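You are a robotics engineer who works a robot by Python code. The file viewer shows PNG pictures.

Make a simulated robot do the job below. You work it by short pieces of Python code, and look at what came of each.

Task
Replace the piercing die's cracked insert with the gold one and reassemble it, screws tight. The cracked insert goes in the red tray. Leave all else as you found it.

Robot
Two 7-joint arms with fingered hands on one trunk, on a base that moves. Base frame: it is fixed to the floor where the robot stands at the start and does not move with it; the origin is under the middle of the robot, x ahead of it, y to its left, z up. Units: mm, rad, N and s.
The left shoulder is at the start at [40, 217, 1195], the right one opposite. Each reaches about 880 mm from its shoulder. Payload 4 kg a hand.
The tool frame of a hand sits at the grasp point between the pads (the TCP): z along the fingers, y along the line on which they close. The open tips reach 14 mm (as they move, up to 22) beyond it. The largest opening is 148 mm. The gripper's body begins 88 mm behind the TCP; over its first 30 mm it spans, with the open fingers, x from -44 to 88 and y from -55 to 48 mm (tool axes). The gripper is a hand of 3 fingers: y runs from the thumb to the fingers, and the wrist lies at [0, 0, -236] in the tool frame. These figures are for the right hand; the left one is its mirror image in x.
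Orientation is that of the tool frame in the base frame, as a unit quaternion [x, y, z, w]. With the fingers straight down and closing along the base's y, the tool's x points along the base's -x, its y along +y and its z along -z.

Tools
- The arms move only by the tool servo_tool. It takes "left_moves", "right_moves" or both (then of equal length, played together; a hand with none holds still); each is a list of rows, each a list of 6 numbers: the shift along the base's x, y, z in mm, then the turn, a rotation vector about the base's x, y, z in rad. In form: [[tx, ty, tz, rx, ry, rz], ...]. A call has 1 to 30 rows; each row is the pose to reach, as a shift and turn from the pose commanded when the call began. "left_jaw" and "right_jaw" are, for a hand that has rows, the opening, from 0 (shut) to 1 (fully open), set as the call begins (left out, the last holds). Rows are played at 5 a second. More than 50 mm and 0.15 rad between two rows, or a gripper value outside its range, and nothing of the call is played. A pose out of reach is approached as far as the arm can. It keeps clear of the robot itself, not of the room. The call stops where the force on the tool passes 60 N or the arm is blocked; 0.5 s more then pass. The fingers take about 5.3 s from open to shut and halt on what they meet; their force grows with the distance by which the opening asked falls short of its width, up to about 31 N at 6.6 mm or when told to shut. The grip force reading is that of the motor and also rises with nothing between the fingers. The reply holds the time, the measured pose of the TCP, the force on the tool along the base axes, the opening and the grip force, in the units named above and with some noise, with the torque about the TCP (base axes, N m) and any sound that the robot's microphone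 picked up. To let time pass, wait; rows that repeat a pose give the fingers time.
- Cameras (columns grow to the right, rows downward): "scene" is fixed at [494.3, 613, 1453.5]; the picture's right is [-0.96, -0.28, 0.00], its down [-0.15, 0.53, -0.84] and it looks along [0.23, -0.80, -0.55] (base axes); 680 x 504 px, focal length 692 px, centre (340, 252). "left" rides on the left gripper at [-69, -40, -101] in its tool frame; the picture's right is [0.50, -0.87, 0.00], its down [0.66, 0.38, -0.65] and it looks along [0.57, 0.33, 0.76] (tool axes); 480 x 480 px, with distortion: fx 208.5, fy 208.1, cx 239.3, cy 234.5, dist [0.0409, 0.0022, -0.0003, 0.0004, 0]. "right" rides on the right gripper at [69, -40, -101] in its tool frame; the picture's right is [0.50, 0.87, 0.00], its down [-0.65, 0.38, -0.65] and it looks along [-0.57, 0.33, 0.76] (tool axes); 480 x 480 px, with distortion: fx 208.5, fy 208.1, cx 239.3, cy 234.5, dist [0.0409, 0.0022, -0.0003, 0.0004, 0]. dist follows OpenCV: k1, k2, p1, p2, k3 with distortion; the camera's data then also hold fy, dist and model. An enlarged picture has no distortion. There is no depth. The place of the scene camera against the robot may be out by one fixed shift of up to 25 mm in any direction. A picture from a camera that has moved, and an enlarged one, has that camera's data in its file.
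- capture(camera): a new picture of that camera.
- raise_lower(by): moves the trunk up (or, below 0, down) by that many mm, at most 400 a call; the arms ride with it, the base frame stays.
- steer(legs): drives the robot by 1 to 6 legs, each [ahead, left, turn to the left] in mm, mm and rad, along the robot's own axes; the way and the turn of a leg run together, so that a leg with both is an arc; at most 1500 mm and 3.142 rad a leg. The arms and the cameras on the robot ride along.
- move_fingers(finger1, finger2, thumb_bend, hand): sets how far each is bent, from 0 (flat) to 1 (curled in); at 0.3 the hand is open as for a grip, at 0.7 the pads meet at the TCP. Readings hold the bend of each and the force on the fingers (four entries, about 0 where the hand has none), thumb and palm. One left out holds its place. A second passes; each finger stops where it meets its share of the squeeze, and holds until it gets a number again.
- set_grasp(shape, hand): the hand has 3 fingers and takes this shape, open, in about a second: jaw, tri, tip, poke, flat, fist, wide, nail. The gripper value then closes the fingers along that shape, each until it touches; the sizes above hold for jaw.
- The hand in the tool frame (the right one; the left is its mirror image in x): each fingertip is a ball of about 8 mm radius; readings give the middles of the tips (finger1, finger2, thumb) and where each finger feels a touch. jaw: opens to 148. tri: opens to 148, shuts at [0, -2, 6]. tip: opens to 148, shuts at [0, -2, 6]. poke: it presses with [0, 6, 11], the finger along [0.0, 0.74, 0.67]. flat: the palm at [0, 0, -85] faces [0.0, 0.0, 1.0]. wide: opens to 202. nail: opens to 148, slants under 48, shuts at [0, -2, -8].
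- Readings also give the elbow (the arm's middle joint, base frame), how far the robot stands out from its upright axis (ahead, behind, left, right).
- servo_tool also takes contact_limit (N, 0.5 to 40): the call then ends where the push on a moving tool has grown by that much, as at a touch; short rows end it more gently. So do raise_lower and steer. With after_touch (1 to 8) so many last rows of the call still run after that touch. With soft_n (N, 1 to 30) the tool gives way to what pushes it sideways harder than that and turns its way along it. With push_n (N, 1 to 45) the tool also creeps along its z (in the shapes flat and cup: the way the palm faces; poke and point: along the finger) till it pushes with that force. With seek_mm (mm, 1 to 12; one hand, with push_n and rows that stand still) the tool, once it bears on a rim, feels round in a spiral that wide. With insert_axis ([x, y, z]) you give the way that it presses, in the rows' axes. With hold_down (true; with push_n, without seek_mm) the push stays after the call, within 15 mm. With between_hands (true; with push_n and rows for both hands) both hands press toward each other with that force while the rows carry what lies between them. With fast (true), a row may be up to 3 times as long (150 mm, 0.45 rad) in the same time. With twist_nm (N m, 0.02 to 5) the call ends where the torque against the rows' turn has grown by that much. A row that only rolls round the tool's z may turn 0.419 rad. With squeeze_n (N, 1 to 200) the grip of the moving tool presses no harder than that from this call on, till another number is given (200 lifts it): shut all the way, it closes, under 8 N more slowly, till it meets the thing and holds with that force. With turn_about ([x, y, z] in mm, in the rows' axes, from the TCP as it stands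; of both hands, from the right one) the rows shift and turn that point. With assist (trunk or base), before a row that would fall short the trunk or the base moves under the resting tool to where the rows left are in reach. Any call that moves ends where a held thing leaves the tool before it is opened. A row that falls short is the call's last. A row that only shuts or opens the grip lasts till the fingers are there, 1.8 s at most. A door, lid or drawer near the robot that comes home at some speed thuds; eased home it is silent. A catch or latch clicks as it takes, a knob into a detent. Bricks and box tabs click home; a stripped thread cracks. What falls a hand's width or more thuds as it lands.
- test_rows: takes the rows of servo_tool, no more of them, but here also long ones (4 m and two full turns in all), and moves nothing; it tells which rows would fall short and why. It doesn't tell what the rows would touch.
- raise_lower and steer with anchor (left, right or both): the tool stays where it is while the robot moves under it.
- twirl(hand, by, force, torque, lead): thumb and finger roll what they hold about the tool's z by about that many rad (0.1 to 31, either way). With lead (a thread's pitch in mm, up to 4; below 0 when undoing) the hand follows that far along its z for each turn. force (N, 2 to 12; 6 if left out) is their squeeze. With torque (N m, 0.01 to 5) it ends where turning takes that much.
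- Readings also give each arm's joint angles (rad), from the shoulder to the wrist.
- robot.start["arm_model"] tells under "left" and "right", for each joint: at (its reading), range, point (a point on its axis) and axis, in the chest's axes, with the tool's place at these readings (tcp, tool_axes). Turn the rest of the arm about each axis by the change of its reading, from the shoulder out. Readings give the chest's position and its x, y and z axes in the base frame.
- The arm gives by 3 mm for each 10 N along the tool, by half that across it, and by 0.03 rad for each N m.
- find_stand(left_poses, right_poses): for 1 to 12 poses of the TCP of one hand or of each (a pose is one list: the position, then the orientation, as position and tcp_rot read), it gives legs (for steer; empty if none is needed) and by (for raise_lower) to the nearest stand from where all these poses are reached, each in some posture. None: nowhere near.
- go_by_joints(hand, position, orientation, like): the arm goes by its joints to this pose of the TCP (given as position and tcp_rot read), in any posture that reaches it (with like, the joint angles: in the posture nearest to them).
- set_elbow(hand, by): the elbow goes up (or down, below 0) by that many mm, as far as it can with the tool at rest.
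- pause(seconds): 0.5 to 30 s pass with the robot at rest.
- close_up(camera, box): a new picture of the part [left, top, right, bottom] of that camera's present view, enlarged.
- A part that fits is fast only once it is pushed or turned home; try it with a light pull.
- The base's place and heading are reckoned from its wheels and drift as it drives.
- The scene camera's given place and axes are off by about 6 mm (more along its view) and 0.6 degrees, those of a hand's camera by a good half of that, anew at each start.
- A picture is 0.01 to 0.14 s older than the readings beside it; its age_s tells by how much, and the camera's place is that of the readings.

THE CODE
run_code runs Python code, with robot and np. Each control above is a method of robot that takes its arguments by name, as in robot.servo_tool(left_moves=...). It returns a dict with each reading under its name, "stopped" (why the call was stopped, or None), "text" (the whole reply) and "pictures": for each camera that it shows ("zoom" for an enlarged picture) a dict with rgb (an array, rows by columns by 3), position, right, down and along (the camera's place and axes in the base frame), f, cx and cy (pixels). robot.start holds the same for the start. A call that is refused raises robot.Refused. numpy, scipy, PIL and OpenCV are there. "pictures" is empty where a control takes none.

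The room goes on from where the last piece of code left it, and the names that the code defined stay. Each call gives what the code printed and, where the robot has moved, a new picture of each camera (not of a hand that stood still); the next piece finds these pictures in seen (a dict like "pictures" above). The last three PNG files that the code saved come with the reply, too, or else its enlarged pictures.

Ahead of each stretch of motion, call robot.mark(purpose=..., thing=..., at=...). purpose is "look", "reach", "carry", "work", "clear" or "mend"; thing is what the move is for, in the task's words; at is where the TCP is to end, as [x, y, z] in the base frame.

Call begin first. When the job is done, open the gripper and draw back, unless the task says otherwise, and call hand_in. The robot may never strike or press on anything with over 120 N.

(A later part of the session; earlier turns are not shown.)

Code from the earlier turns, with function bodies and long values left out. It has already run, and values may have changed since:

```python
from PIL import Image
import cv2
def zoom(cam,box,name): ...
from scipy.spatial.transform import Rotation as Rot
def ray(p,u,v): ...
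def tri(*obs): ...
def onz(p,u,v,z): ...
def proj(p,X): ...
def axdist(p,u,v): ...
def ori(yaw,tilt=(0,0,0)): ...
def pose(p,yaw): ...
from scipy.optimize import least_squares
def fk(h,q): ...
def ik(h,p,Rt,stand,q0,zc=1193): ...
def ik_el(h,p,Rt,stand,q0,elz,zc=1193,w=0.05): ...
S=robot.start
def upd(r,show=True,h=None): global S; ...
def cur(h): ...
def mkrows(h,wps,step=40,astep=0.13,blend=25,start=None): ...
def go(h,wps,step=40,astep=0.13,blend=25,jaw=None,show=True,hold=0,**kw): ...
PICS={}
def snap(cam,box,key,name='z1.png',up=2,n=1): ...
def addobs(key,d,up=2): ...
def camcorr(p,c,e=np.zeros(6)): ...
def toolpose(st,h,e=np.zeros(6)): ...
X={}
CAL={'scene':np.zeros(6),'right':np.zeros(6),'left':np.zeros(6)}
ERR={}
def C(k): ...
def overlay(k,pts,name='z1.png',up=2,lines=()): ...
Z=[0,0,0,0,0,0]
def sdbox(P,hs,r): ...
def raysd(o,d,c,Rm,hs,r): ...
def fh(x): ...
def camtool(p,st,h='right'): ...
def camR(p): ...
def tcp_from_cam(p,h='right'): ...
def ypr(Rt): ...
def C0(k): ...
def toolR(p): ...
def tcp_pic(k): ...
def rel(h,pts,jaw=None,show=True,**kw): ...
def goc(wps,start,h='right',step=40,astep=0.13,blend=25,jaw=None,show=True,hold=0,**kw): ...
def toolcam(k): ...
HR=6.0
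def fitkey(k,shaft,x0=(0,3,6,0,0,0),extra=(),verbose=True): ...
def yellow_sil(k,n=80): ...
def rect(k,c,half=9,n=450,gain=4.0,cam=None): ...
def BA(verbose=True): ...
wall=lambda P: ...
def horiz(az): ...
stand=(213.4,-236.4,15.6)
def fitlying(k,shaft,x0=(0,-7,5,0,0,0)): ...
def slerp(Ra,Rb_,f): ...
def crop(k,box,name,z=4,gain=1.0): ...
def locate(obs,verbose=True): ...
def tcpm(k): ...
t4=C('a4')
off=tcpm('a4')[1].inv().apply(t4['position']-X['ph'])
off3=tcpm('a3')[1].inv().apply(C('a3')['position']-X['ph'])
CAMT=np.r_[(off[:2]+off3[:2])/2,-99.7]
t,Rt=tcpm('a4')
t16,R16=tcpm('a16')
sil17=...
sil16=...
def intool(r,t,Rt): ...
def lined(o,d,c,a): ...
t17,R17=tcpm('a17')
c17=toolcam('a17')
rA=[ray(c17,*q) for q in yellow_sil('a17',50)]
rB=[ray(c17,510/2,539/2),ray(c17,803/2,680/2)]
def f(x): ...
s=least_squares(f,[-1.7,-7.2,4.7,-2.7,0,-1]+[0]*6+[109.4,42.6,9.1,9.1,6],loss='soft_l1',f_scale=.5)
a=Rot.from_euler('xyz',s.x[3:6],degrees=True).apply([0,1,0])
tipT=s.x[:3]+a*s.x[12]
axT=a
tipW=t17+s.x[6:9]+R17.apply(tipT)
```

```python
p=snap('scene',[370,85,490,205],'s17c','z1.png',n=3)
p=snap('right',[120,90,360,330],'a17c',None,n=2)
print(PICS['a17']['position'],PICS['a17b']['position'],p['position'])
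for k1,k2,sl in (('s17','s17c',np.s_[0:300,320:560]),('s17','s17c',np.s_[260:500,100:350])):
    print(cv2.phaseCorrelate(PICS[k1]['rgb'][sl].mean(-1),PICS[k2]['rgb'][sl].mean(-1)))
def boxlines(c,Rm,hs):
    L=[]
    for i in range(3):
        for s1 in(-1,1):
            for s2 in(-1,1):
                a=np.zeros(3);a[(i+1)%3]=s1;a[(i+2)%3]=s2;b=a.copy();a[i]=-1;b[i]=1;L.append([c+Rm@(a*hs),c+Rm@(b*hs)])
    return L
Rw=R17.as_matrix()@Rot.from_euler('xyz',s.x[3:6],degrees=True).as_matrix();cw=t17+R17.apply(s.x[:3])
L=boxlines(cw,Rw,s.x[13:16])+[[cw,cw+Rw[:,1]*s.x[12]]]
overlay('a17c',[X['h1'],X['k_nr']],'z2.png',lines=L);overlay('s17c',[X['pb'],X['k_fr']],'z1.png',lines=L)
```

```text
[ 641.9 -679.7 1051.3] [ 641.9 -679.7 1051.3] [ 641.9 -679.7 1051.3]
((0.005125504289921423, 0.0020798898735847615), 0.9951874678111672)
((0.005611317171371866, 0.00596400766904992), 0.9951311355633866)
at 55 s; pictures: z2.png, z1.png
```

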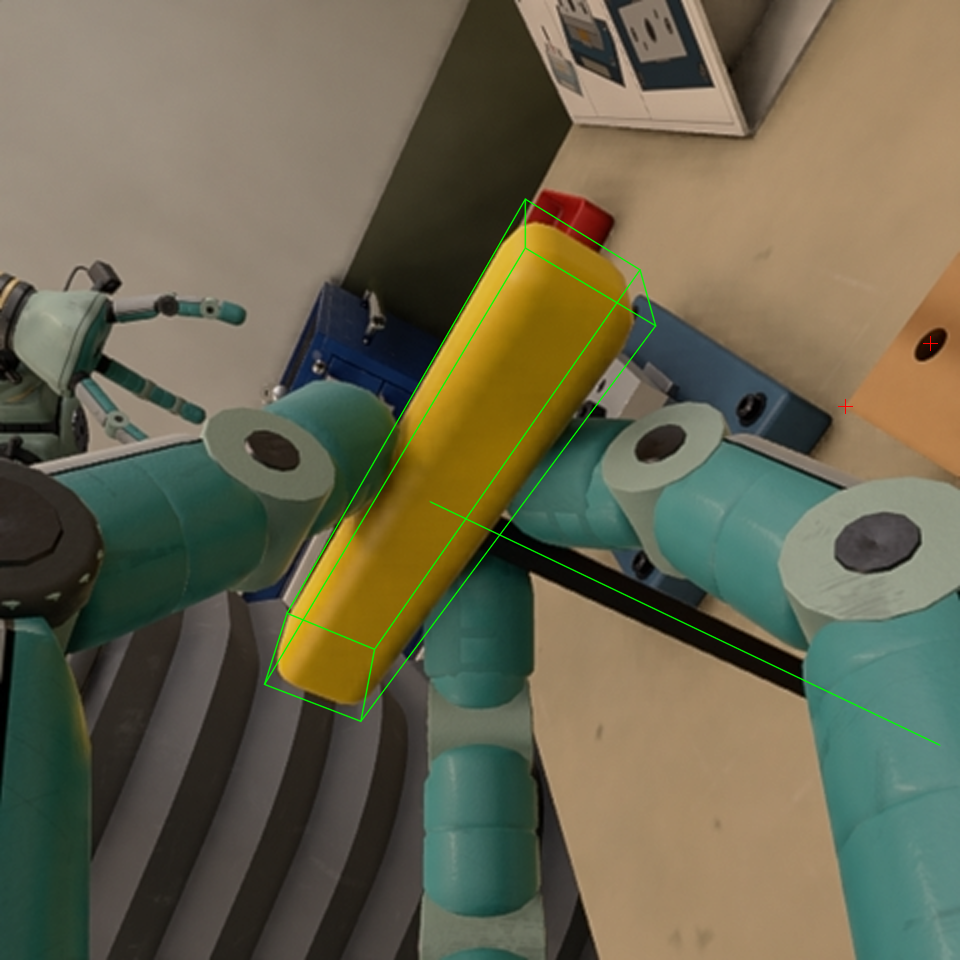

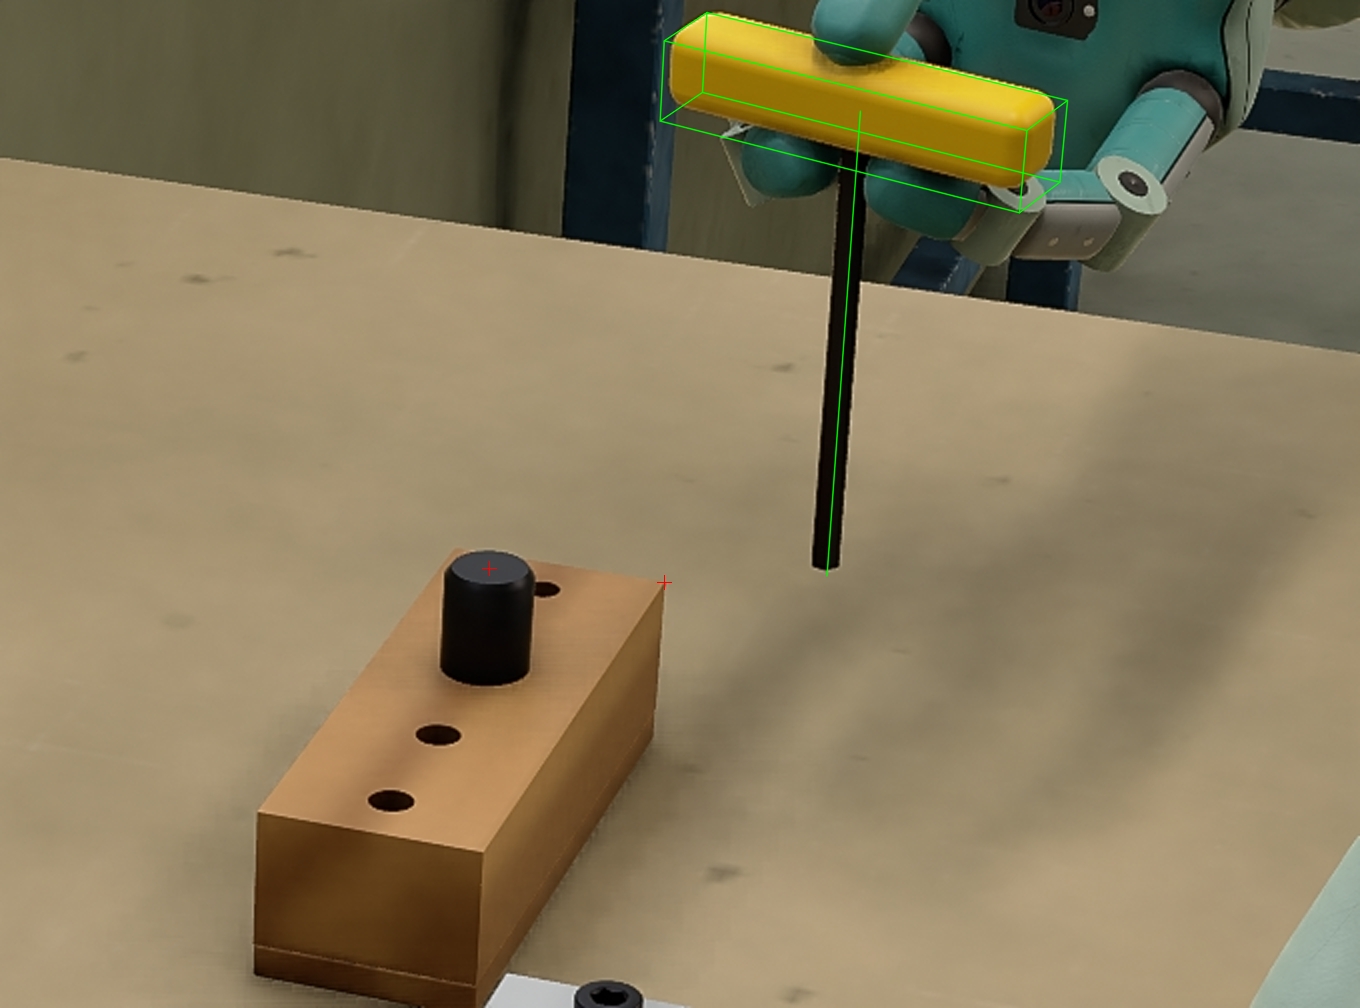

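```python
def align(Rt,aT,aW=(0,0,-1)):
    v=np.cross(Rt.apply(aT),aW);return Rot.from_rotvec(v/np.linalg.norm(v)*np.arcsin(np.linalg.norm(v)))*Rt
for az in (92,86,80):
    RH=align(horiz(az),axT);tt=X['h4']+[0,0,9]-RH.apply(tipT)
    rows=mkrows('right',[(tt+[-25,-6,10],RH),(tt,RH),(tt-[0,0,43],RH)],step=15,astep=0.1,start=(t17,R17))
    tx=robot.test_rows(right_moves=rows)['text'];print(az,tx)
    if tx.startswith('every'):break
goc([(tt+[-25,-6,10],RH),(tt,RH)],(t17,R17),step=15,astep=0.1,blend=10)
p=snap('right',[180,130,400,350],'a18','z1.png',n=2)
p=snap('scene',[355,75,475,195],'s18','z2.png',n=2)
p=snap('right',[280,160,480,360],'a18b','z3.png',n=2)
print(tt,tcp_pic('a18')[0])
```

```text
92 every row is in reach
right fingertips at the last pose, as now bent (base frame): [[689.0, -576.0, 952.0], [666.0, -577.0, 952.0], [679.0, -576.0, 981.0]]
t 59.8 stopped: None
  right [677.8, -580.8, 1001.8] ypr [179.62   1.77  93.33] F [0.2, 0.6, -0.9] M [-0.01, 0.0, -0.01] w 23.7 gf 7.0
    tips [[10.0, 7.0, 3.5], [-13.5, 7.6, 3.8], [0.3, -22.8, 6.4]] bend [0.68, 0.67, 0.62] ff [4.6, 3.9, 0.0, 0.0, 7.8, 0.0] q [0.908, 1.456, -1.592, 1.162, -0.524, 2.11, -2.939]
    {'right_touch': [[10.0, 1.6, 5.2], [-13.7, 0.6, 4.4], [-0.2, -17.7, 6.0]], "right joints allow a turn about the tool's z of": [5.934, 0.0]}
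[ 677.34 -580.88 1001.39] [ 676.69 -582.27  999.96]
at 60 s; pictures: scene, right, z1.png, z2.png, z3.png
```

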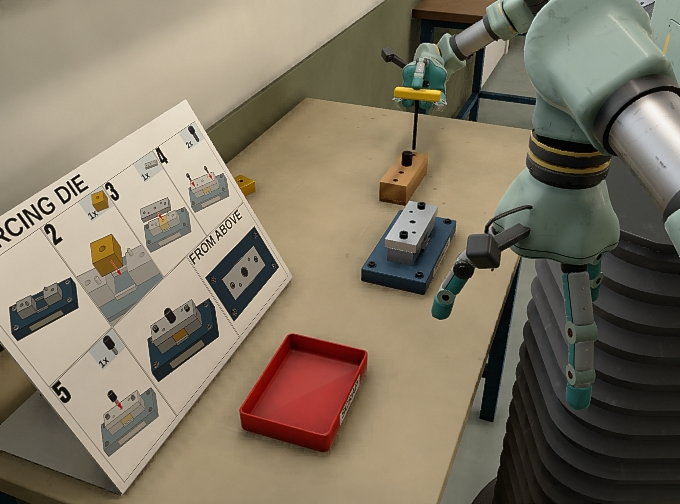

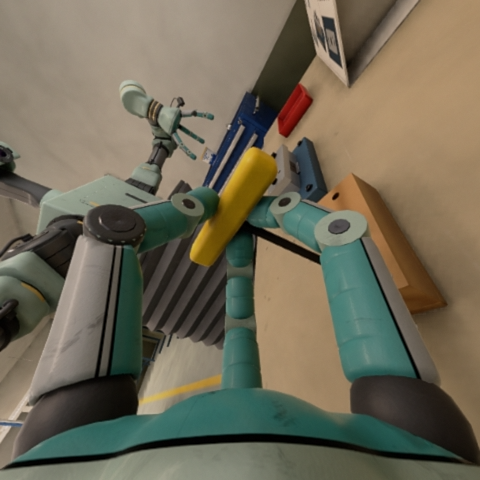

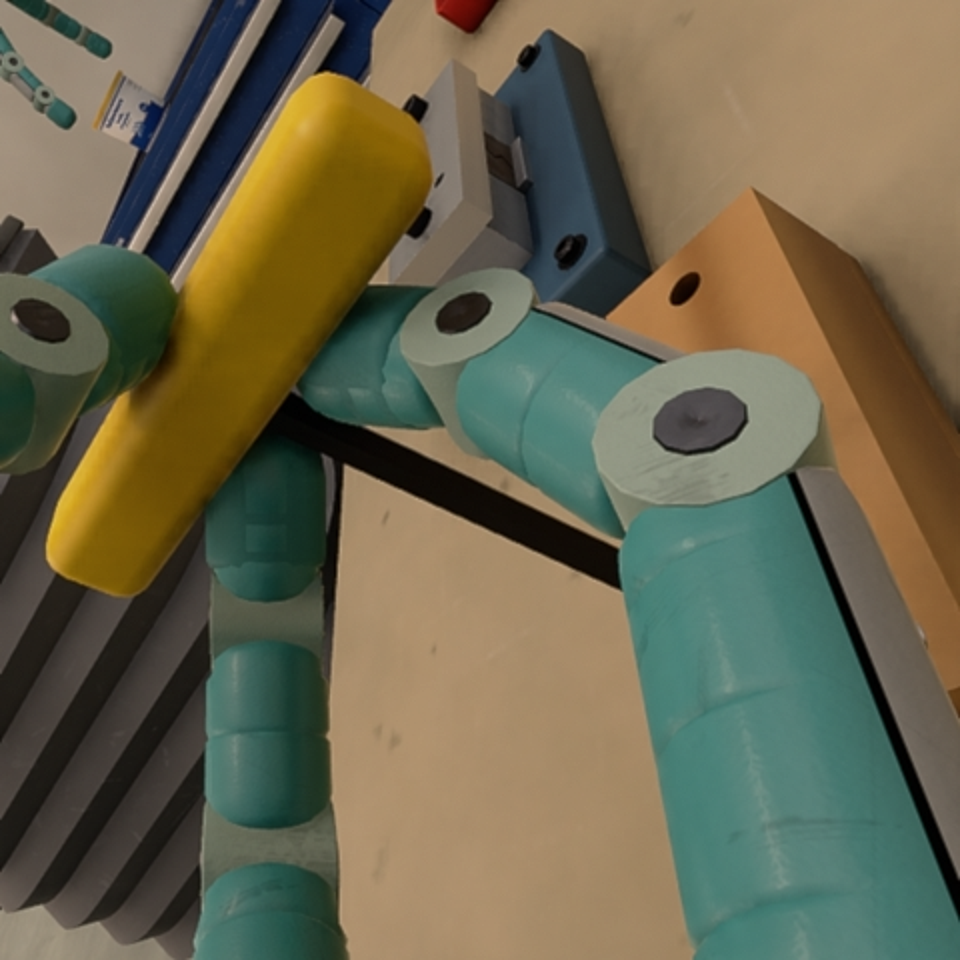

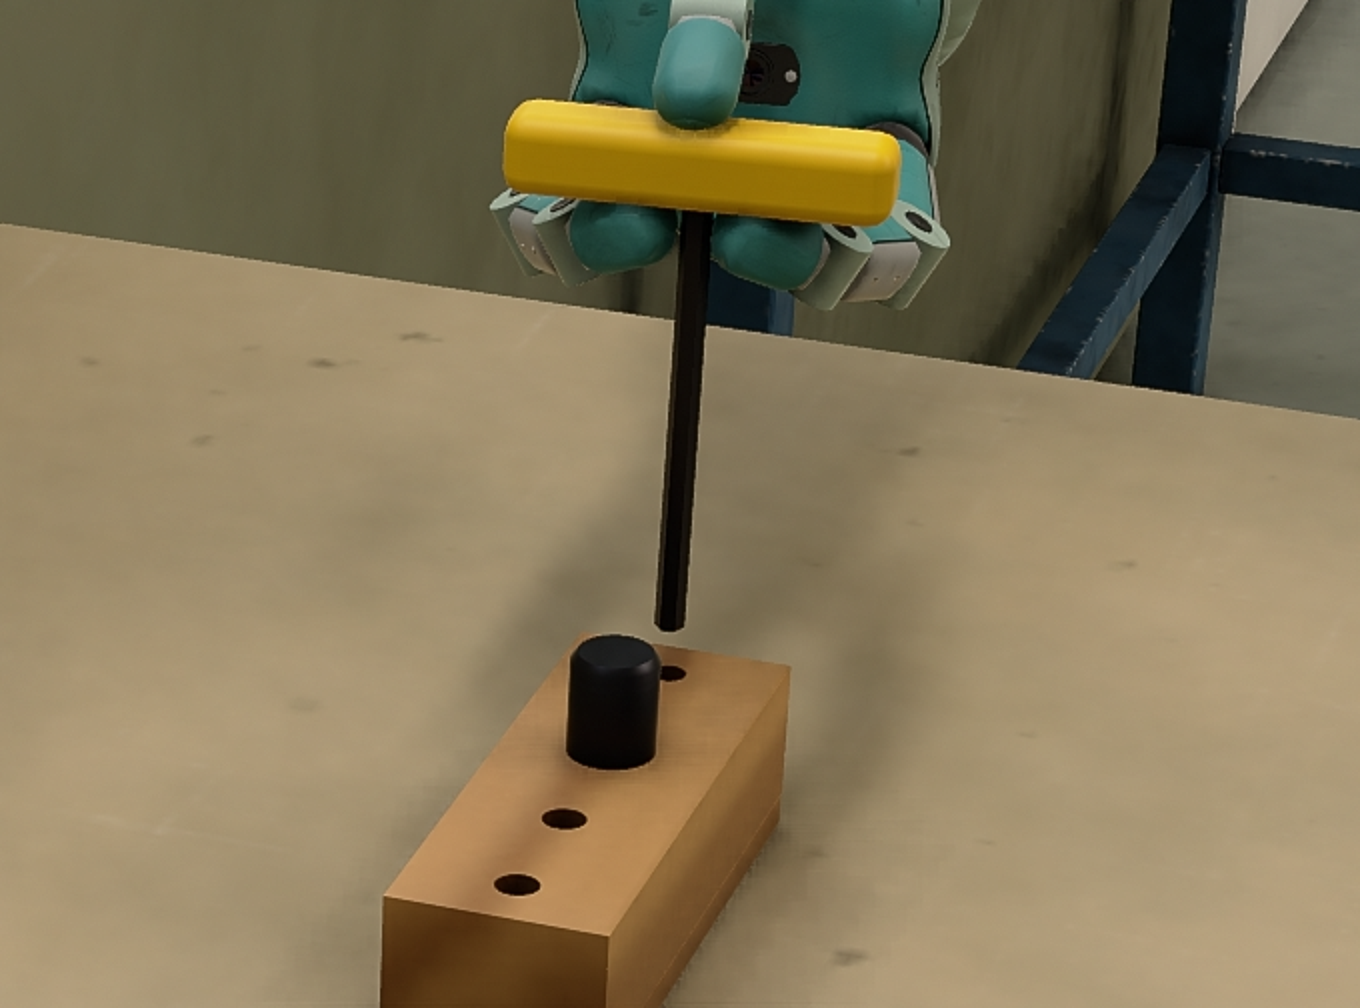

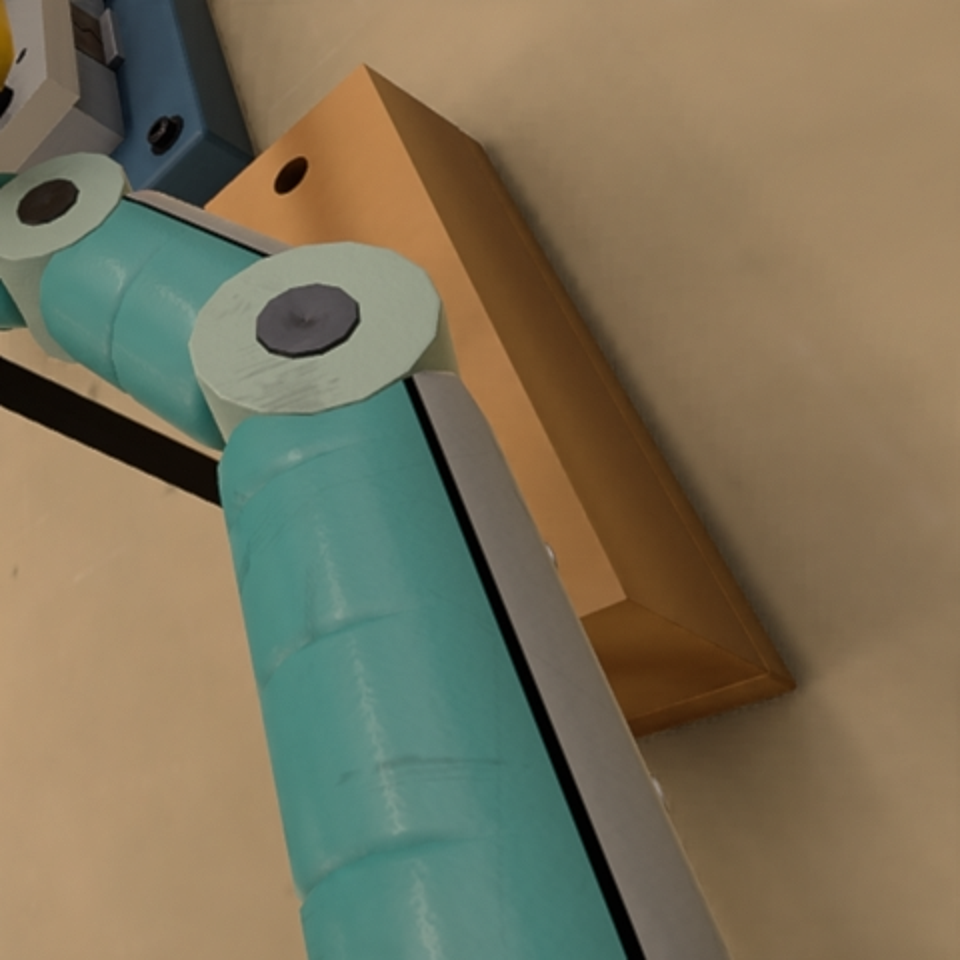

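```python
t18,R18=locate({'a18b':dict(k_nl=(364,64),k_fl=(628,598),h1=(291,175.5)),'a18':dict(p_nl=(453,59),p_fl=(466,195))});print(t18)
def plane(k,a,b):
    o,d1=ray(C(k),a[0]/2,a[1]/2);_,d2=ray(C(k),b[0]/2,b[1]/2);n=np.cross(d1,d2);return o,n/np.linalg.norm(n)
def hit(r,pl): return r[0]+r[1]*((pl[0]-r[0])@pl[1])/(r[1]@pl[1])
pl=plane('a18',(292,417),(619,567));ps=plane('s18',(695,230),(669.5,626))
tipW=hit(ray(C('s18'),669.5/2,626/2),pl);ax=np.cross(pl[1],ps[1]);ax/=-ax[2]
print(tipW,'model',t18+R18.apply(tipT),'hole',X['h4'],'axis',ax*57.3,proj(C('s18'),X['h4'])*2)
```

```text
loc e [-0.56  1.41  2.37  0.07 -0.03  0.02] max res 3.6
[ 676.13 -580.85 1002.32]
[ 674.84 -574.8   902.7 ] model [ 673.73 -574.83  900.38] hole [ 674.59 -575.7   890.4 ] axis [ -0.28   2.48 -57.3 ] [668.14 673.34]
at 60 s; pictures: none, as the robot has not moved
```

```python
rel('right',[[-0.2,-0.9,-d] for d in (2,5,8,10,12,14,16,19,23,27,31,35,38,40,42,43.5,45)],contact_limit=2)
p=snap('scene',[355,75,475,195],'s19','z2.png',n=2)
```

```text
t 64.0 stopped: stopped in row 17 (right hand): the force on the tool changed by as much as was asked; the commanded pose now lies on the row's line, as far along as the tool got
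  right [678.6, -581.6, 957.8] ypr [179.63   1.61  93.33] F [0.0, -0.1, -1.1] M [-0.01, -0.03, 0.04] w 23.9 gf 7.0
    tips [[10.0, 7.0, 3.5], [-13.5, 7.6, 3.8], [0.2, -23.0, 6.3]] bend [0.69, 0.67, 0.62] ff [4.9, 3.9, 0.0, 0.1, 8.4, 0.1] q [0.677, 1.36, -1.4, 1.031, -0.597, 2.185, -3.028]
    {'right_touch': [[10.6, 1.3, 4.8], [-12.5, 1.1, 3.4], [-0.1, -16.8, 6.1]], "right joints allow a turn about the tool's z of": [6.283, 0.0], 'stopped in row 17 (right hand)': "the force on the tool changed by as much as was asked; the commanded pose now lies on the row's line, as far along as the tool got"}
at 64 s; pictures: scene, right, z2.png
```

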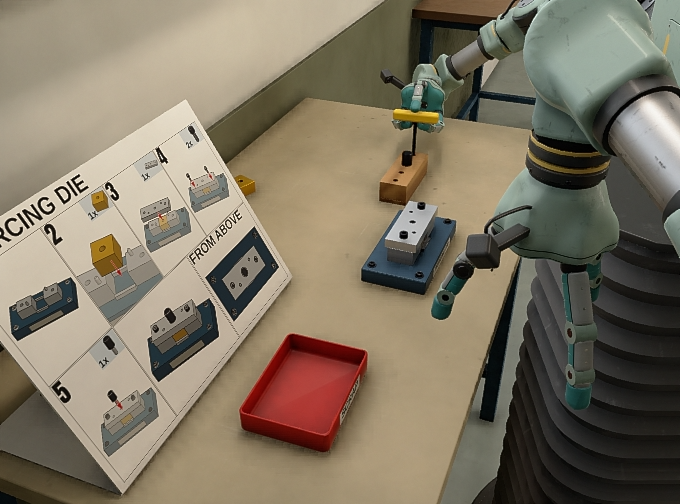

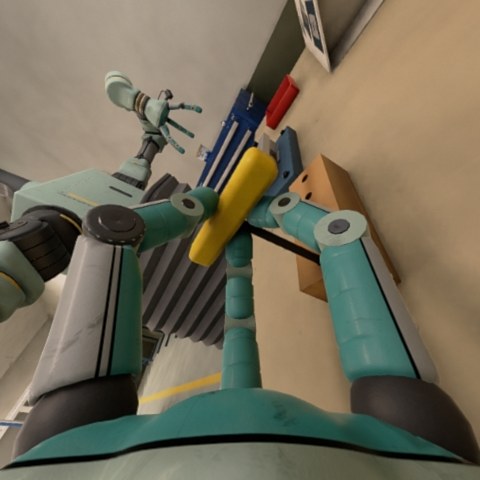

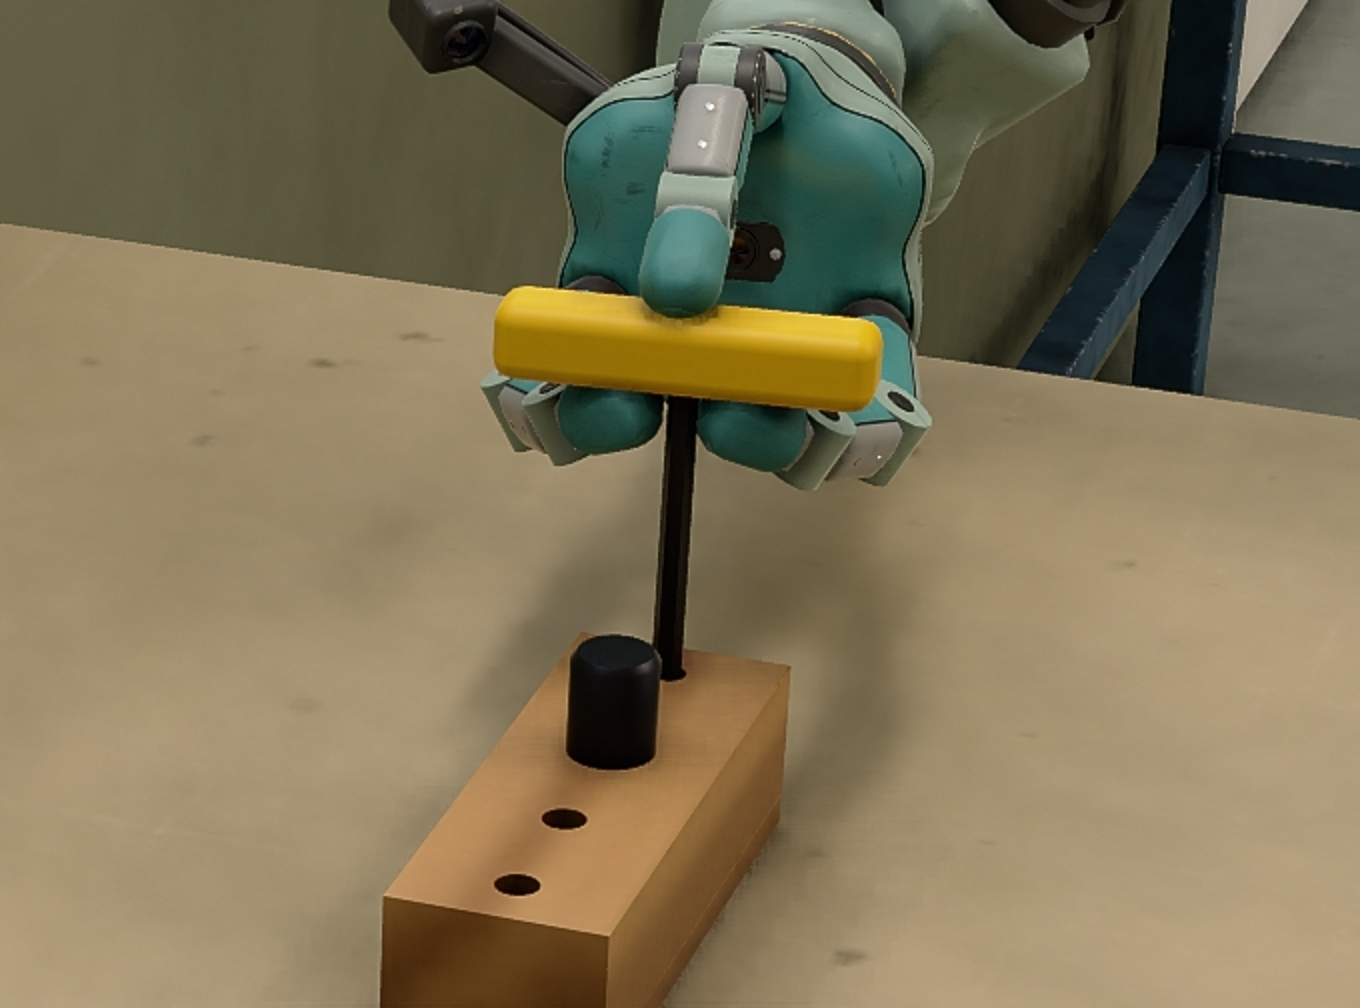

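```python
p0,Rs=cur('right');zt=Rs.apply([0,0,1])
robot.mark(purpose='clear',thing='hex key',at=(p0-35*zt).tolist())
rel('right',[Z],jaw=0.36)
RE=ori(93)
wps=[(p0-35*zt,Rs),((668,-625,990),slerp(Rs,RE,.3)),((655,-600,1025),slerp(Rs,RE,.75)),((652.6,-577,1020),RE),((652.6,-577,1003),RE)]
rows=mkrows('right',wps,step=20,astep=0.12,blend=12)
print(len(rows),robot.test_rows(right_moves=rows)['text'])
p=snap('scene',[355,75,475,195],'s20','z2.png',n=2)
```

```text
t 65.2 stopped: None
  right [678.5, -581.7, 958.2] ypr [179.63   1.61  93.33] F [0.6, 0.3, -0.1] M [-0.04, 0.0, -0.01] w 52.2 gf 0.1
    tips [[29.2, 16.6, 5.9], [-29.9, 16.4, 7.2], [0.0, -36.2, 5.2]] bend [0.56, 0.57, 0.56] ff [0.0, 0.1, 0.0, 0.0, 0.0, 0.0] q [0.677, 1.36, -1.4, 1.031, -0.597, 2.185, -3.028]
    {'left_mean force': [-0.01, -0.08, 0.12], 'right_mean force': [-0.05, 0.34, -0.3], "right joints allow a turn about the tool's z of": [6.283, 0.0]}
21 every row is in reach
right fingertips at the last pose, as now bent (base frame): [[637.0, -607.0, 998.0], [634.0, -549.0, 998.0], [688.0, -575.0, 997.0]]
at 65 s; pictures: scene, right, z2.png
```

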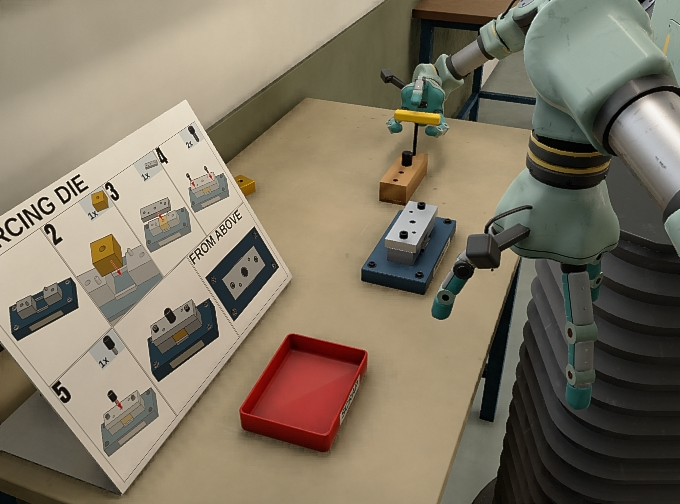

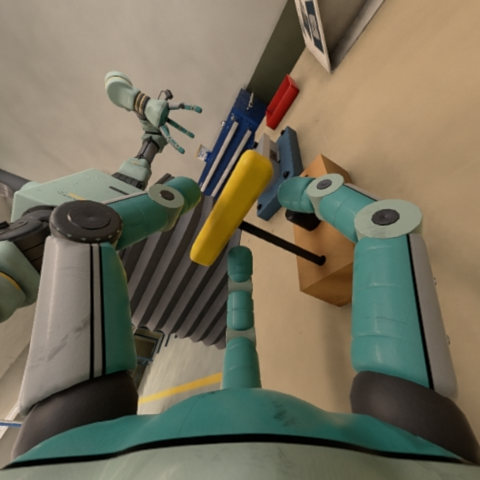

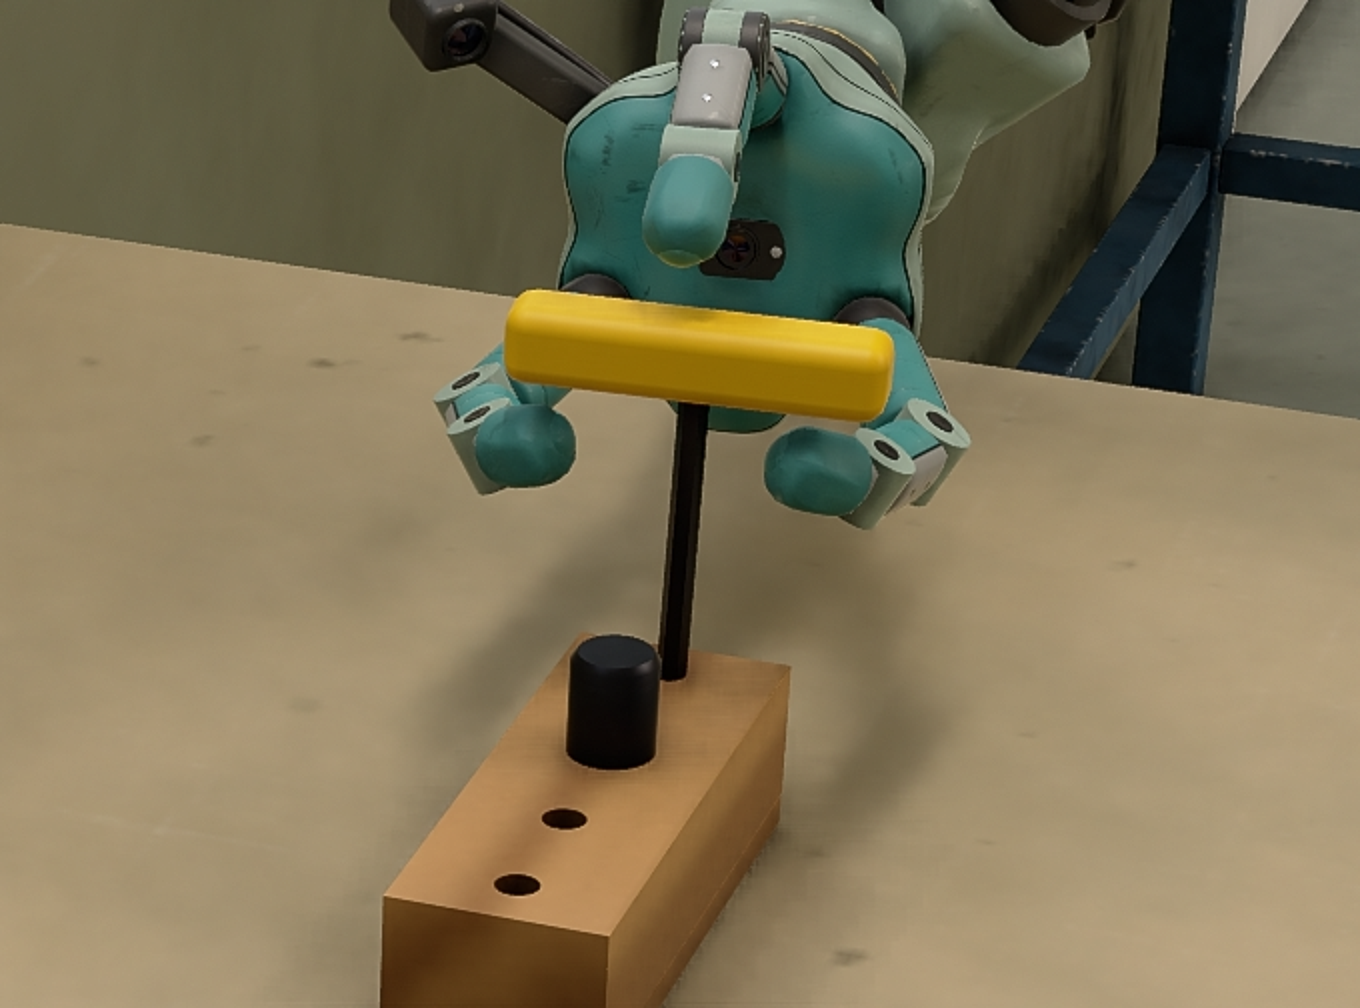

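```python
def fingerpts(r3):
    P=[]
    for i,r in enumerate(r3):
        a=np.radians(30+120*i);e=np.array([np.cos(a),np.sin(a),0])
        dj=np.interp(r,[8,15.5,44,82],[27,32.6,57.3,78.4]);dz=np.interp(r,[8,44,82],[-10,-13.3,-17.5]);mj=np.interp(r,[8,15.5,44,82],[44,47,61,67]);mz=np.interp(r,[8,82],[-41,-49.5])
        ch=[e*(r+2)+[0,0,5],e*dj+[0,0,dz],e*mj+[0,0,mz],e*43+[0,0,-88]]
        for A,B in zip(ch,ch[1:]):P+=list(np.linspace(A,B,4))
    return np.array(P)
Rd=Rot.from_euler('z',-6.2,degrees=True).as_matrix()
BOX={'handle':(np.array([673,-575,968]),np.eye(3),np.array([45,12,9.5])),'block':(np.array([680.7,-520,870.5]),Rd,np.array([25,70,20])),'shaft':(np.array([674,-575.5,925]),np.eye(3),np.array([5,5,40]))}
def clear(rows,start,rfun,boxes=BOX):
    out=[]
    for i,w in enumerate(rows):
        P=start[0]+np.array(w[:3])+(Rot.from_rotvec(w[3:])*start[1]).apply(fingerpts([rfun(i)]*3))
        out.append([sdbox((P-c)@Rm,hs,0).min()-9 for c,Rm,hs in boxes.values()])
    return np.array(out).T.round()
wps=[(p0-45*zt,Rs),((668,-645,1010),slerp(Rs,RE,.25)),((655,-605,1045),slerp(Rs,RE,.75)),((651,-577,1030),RE),((651,-577,1003),RE)]
rows=mkrows('right',wps,step=22,astep=0.13,blend=15)
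cl=clear(rows,(p0,Rs),lambda i:min(80,35+(i+2.5)*2.8));print(cl)
tx=robot.test_rows(right_moves=rows)['text'];print(tx)
if cl.min()>2 and tx.startswith('every'):
    robot.mark(purpose='reach',thing='hex key',at=[651,-577,973])
    rel('right',rows,jaw=0.97)
    p=snap('right',[110,80,350,320],'a21','z1.png',n=2)
    p=snap('scene',[355,75,475,195],'s21','z2.png',n=2)
```

```text
[[ 14.  23.  31.  30.  33.  36.  37.  37.  38.  41.  46.  52.  57.  61.  63.  64.  62.  51.  36.  22.  16.]
 [ 36.  39.  52.  63.  75.  87.  94.  98. 103. 107. 113. 119. 125. 131. 136. 139. 140. 140. 124. 110. 103.]
 [ 20.  32.  46.  53.  59.  66.  71.  74.  76.  80.  84.  88.  92.  95.  98.  96.  89.  80.  68.  58.  54.]]
every row is in reach
right fingertips at the last pose, as now bent (base frame): [[635.0, -607.0, 998.0], [633.0, -549.0, 998.0], [686.0, -575.0, 997.0]]
t 70.0 stopped: None
  right [649.4, -576.9, 1003.1] ypr [92.92  0.41  0.23] F [0.4, 0.2, 0.0] M [-0.03, -0.02, 0.01] w 142.0 gf 0.2
    tips [[69.0, 40.6, 6.1], [-68.9, 40.4, 6.5], [0.9, -80.5, 5.7]] bend [0.31, 0.31, 0.32] ff [0.0, 0.0, 0.0, 0.1, 0.0, 0.0] q [-0.325, 2.517, -0.4, 2.131, -0.956, 0.672, 0.119]
    {"right joints allow a turn about the tool's z of": [2.967, -3.316]}
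at 70 s; pictures: scene, right, z1.png, z2.png
```

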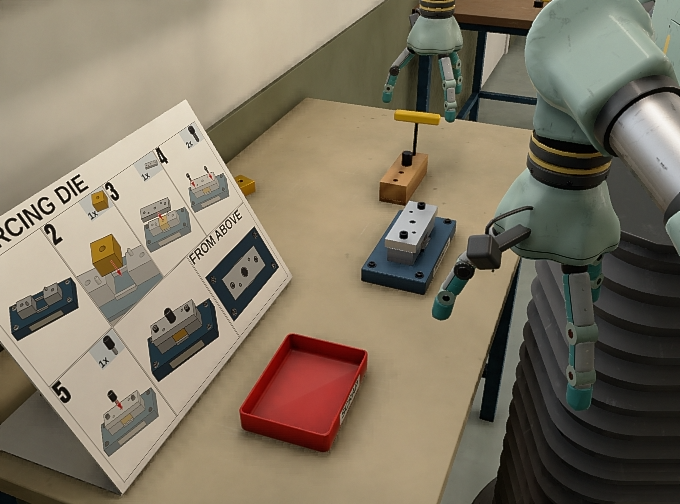

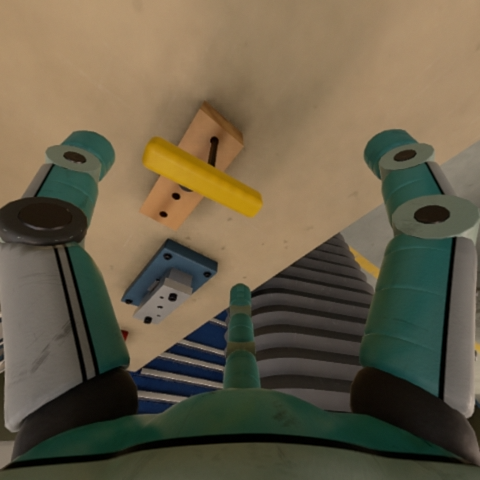

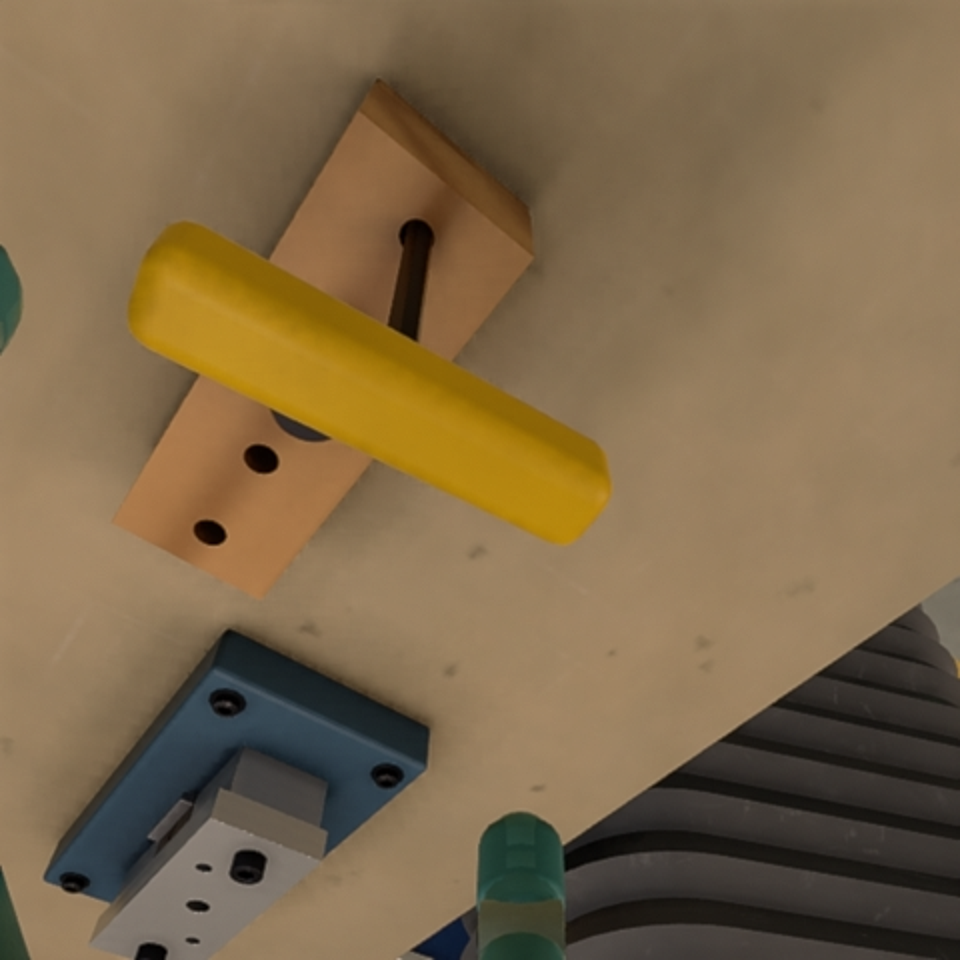

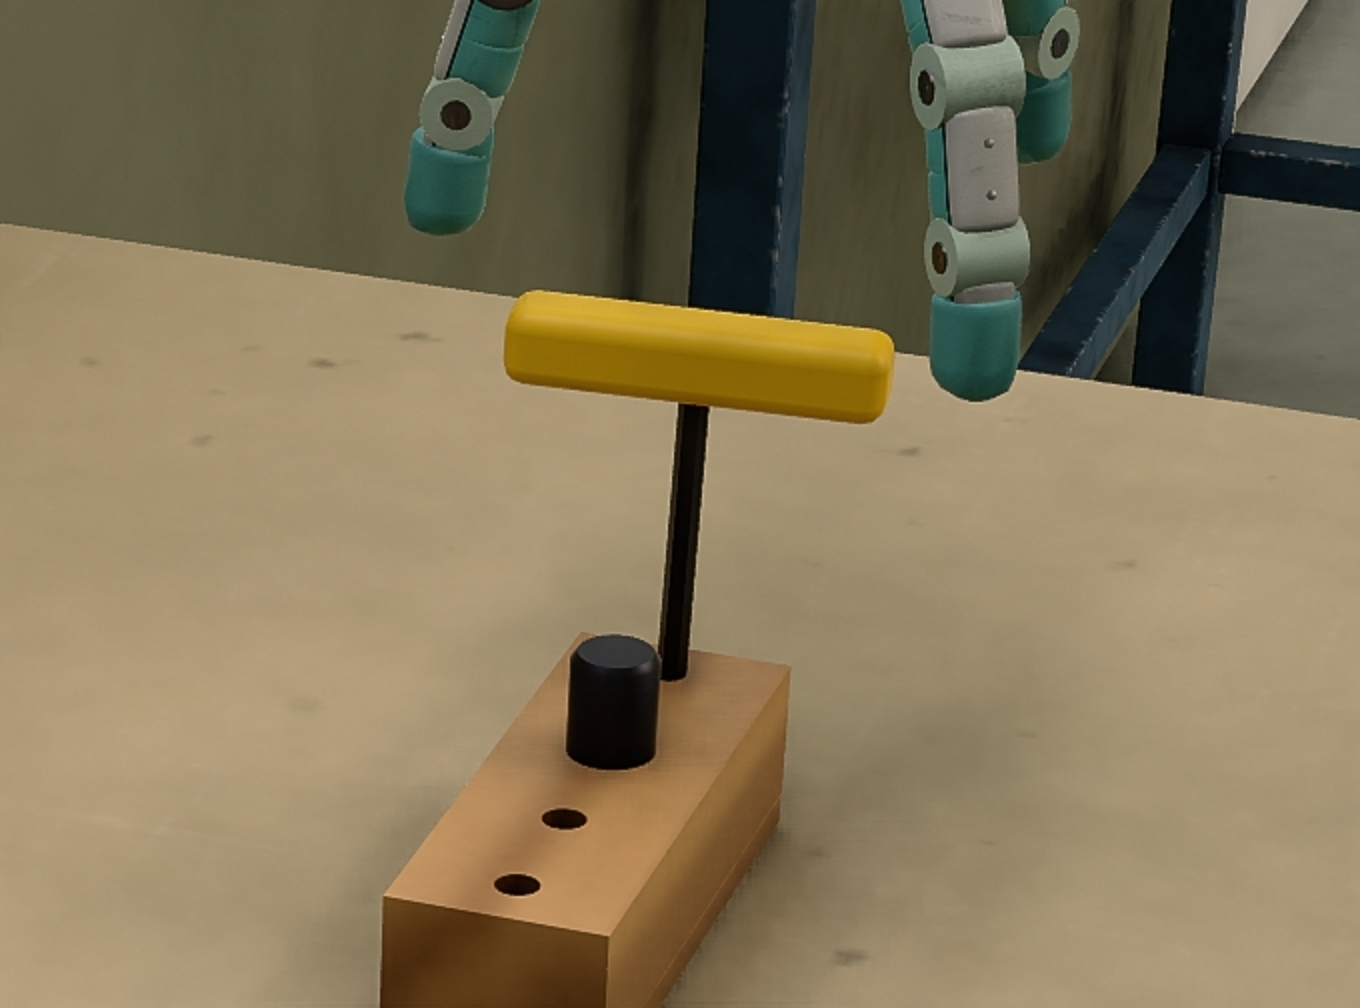

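```python
rows=mkrows('right',[((651,-577,1040),RE),((612,-258,1040),ori(145))],step=100,astep=.5)
print(robot.test_rows(right_moves=rows)['text'])
qa=np.array(S['right_joint angles']);Rbm=Rot.from_euler('z',stand[2],degrees=True).as_matrix();ch=np.array(S['chest position'])
for zt_,ezz in ((1003,1225),(1003,1245),(1060,1270)):
    q,e,el=ik_el('right',(650,-577,zt_),RE,stand,np.array([2.1,1.45,-2.0,2.1,-2.1,1.95,0.2]),ezz,w=.02);print(q,e,el)
    for f_ in np.linspace(0,1,9):
        a,b,_=fk('right',qa+(q-qa)*f_);P=ch+(a+fingerpts([80]*3)@b.T)@Rbm.T
        print('   ',(ch+Rbm@a).round(),[round(sdbox((P-c)@Rm,hs,0).min()-9) for c,Rm,hs in BOX.values()],P[:,2].min().round())
```

```text
every row is in reach
right fingertips at the last pose, as now bent (base frame): [[647.0, -330.0, 1035.0], [534.0, -251.0, 1034.0], [660.0, -193.0, 1034.0]]
[ 2.67  1.5  -2.57  2.14 -2.12  1.99  0.17] 0.003967073740835498 [ 442.47 -772.45 1220.64]
    [ 646. -577. 1010.] [20, 108, 54] 1004.0
    [ 608. -645. 1035.] [66, 148, 94] 1025.0
    [ 565. -672. 1019.] [87, 155, 117] 1001.0
    [ 541. -661.  982.] [89, 122, 107] 959.0
    [ 540. -627.  948.] [54, 69, 72] 922.0
    [ 557. -588.  932.] [16, 21, 27] 904.0
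    [ 584. -562.  936.] [-14, 22, -2] 912.0
    [ 616. -557.  962.] [-2, 51, 14] 945.0
    [ 646. -578. 1009.] [19, 108, 53] 1004.0
[ 2.67  1.5  -2.57  2.13 -2.12  1.99  0.17] 0.022128170992206257 [ 442.49 -772.44 1220.68]
    [ 646. -577. 1010.] [20, 108, 54] 1004.0
    [ 608. -645. 1035.] [66, 148, 94] 1025.0
    [ 565. -672. 1019.] [87, 155, 117] 1001.0
    [ 541. -661.  982.] [89, 122, 107] 959.0
    [ 540. -627.  948.] [54, 69, 72] 922.0
    [ 557. -588.  932.] [16, 21, 26] 904.0
    [ 584. -562.  936.] [-14, 22, -2] 912.0
    [ 616. -557.  962.] [-2, 51, 14] 945.0
    [ 646. -578. 1009.] [19, 108, 53] 1004.0
[ 2.81  1.44 -2.57  2.09 -2.07  2.14  0.08] 0.020311541635772118 [ 444.09 -768.72 1246.78]
    [ 646. -577. 1010.] [20, 108, 54] 1004.0
    [ 608. -644. 1038.] [68, 151, 95] 1026.0
    [ 567. -667. 1023.] [88, 155, 114] 1003.0
    [ 547. -652.  989.] [78, 117, 94] 963.0
    [ 551. -614.  961.] [34, 64, 53] 932.0
    [ 570. -575.  954.] [-8, 39, 9] 924.0
    [ 597. -552.  969.] [0, 56, 11] 943.0
    [ 626. -552. 1007.] [18, 97, 41] 990.0
    [ 646. -578. 1066.] [75, 164, 99] 1061.0
at 70 s; pictures: scene
```

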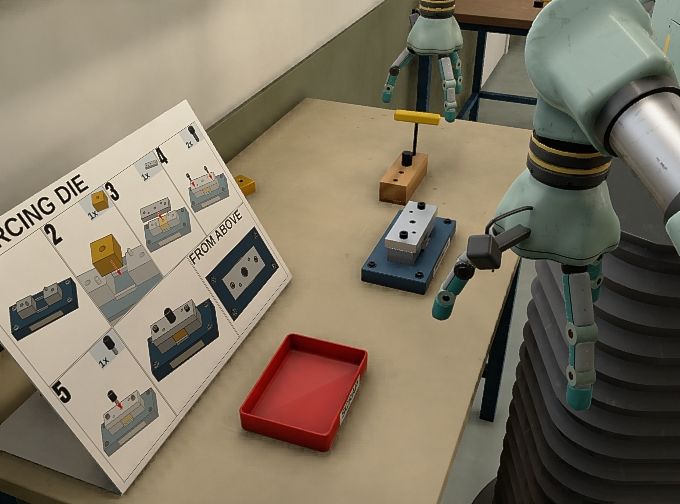

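```python
for nm,w in dict(turnA=[((651,-577,1040),RE),((617,-263,1032),ori(145)),((640,-264,1032),ori(205)),((652,-247,1032),ori(265))],
  screwA=[((651,-577,1040),RE),((630,-245,1000),ori(100)),((630,-245,925),ori(100))],
  tray=[((651,-577,1040),RE),((606,-290,1000),ori(84)),((606,-290,890),ori(84)),((690,20,900),ori(120))]).items():
    print(nm,robot.test_rows(right_moves=mkrows('right',w,step=100,astep=.5))['text'])
t21,R21=locate({'a21':dict(k_fl=(359,110),k_fr=(535,258),k_nl=(112,521),k_nr=(259,599),h1=(210,532),h2=(261.5,459),h4=(416.5,236),ph=(198,906))});print(t21,ypr(R21))
def yellow_sil(k,n=80):
    rgb=PICS[k]['rgb'].astype(float);R_,G_,B_=rgb[...,0],rgb[...,1],rgb[...,2]
    sat=(R_-B_)/(R_+1);m=((sat>0.66)&(G_/(R_+1)>0.64)&(G_<R_)&(G_-B_>45)).astype(np.uint8)
    m=cv2.morphologyEx(m,cv2.MORPH_OPEN,np.ones((5,5),np.uint8))
    hand=cv2.dilate(((G_>R_*0.97)).astype(np.uint8),np.ones((9,9),np.uint8))
    cs,_=cv2.findContours(m,cv2.RETR_EXTERNAL,cv2.CHAIN_APPROX_NONE);cs=[max(cs,key=cv2.contourArea)]
    P=np.concatenate(cs)[:,0];hull=cv2.convexHull(P)
    P=np.array([q for q in P if not hand[q[1],q[0]] and cv2.pointPolygonTest(hull,(float(q[0]),float(q[1])),True)<1.2 and 1<q[0]<m.shape[1]-2 and 1<q[1]<m.shape[0]-2])
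    return P[np.linspace(0,len(P)-1,n).astype(int)]+0.5
HS=np.array([42.7,9.05,9.05]);HR=5.1
def fitkeyW(sils,shafts,x0):
    r1=[ray(C(k),*q) for k in sils for q in yellow_sil(k,40)];r2=[ray(C(k),U/2,V/2) for k,l in shafts.items() for U,V in l]
    def f(x):
        Rm=Rot.from_euler('zyx',x[3:6],degrees=True).as_matrix()
        return np.r_[[raysd(o,d,x[:3],Rm,HS,HR)+0.12 for o,d in r1],[3*lined(o,d,x[:3],Rm[:,2]) for o,d in r2]]
    s=least_squares(f,x0,loss='soft_l1',f_scale=.4);print('key',s.x,'rms',np.sqrt(np.mean(s.fun**2)).round(2));return s.x
kw=fitkeyW(['a21','s21'],{'a21':[(417,245),(403,330)],'s21':[(693,415),(675,640)]},[672,-574,968,3,0,0])
```

```text
turnA every row is in reach
right fingertips at the last pose, as now bent (base frame): [[700.0, -182.0, 1027.0], [687.0, -319.0, 1026.0], [574.0, -240.0, 1026.0]]
screwA right hand would fall short: row 5, 6 (row 5: joint 1, 2 at its end (1 is at the shoulder); short by 31.0 mm and 0.0 rad; another posture of the arm reaches the last pose; with assist the robot looks for a place from which the rows are in reach)
right fingertips at the last pose, as now bent (base frame): [[604.0, -320.0, 920.0], [580.0, -184.0, 919.0], [710.0, -231.0, 919.0]]
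tray right hand would fall short: row 5, 6, 7, 8, 9 (row 5: joint 1, 2 at its end (1 is at the shoulder); short by 54.0 mm and 0.035 rad; another posture of the arm reaches the last pose; with assist the robot looks for a place from which the rows are in reach)
right fingertips at the last pose, as now bent (base frame): [[691.0, -60.0, 895.0], [623.0, 60.0, 894.0], [761.0, 60.0, 894.0]]
loc e [ 0.25 -0.76 -1.56 -0.02 -0.    0.01] max res 1.6
[ 648.25 -578.03 1003.46] [92.94  0.55  0.27]
key [ 671.99 -574.46  967.91    1.31   -0.92    1.6 ] rms 0.32
at 70 s; pictures: scene
```

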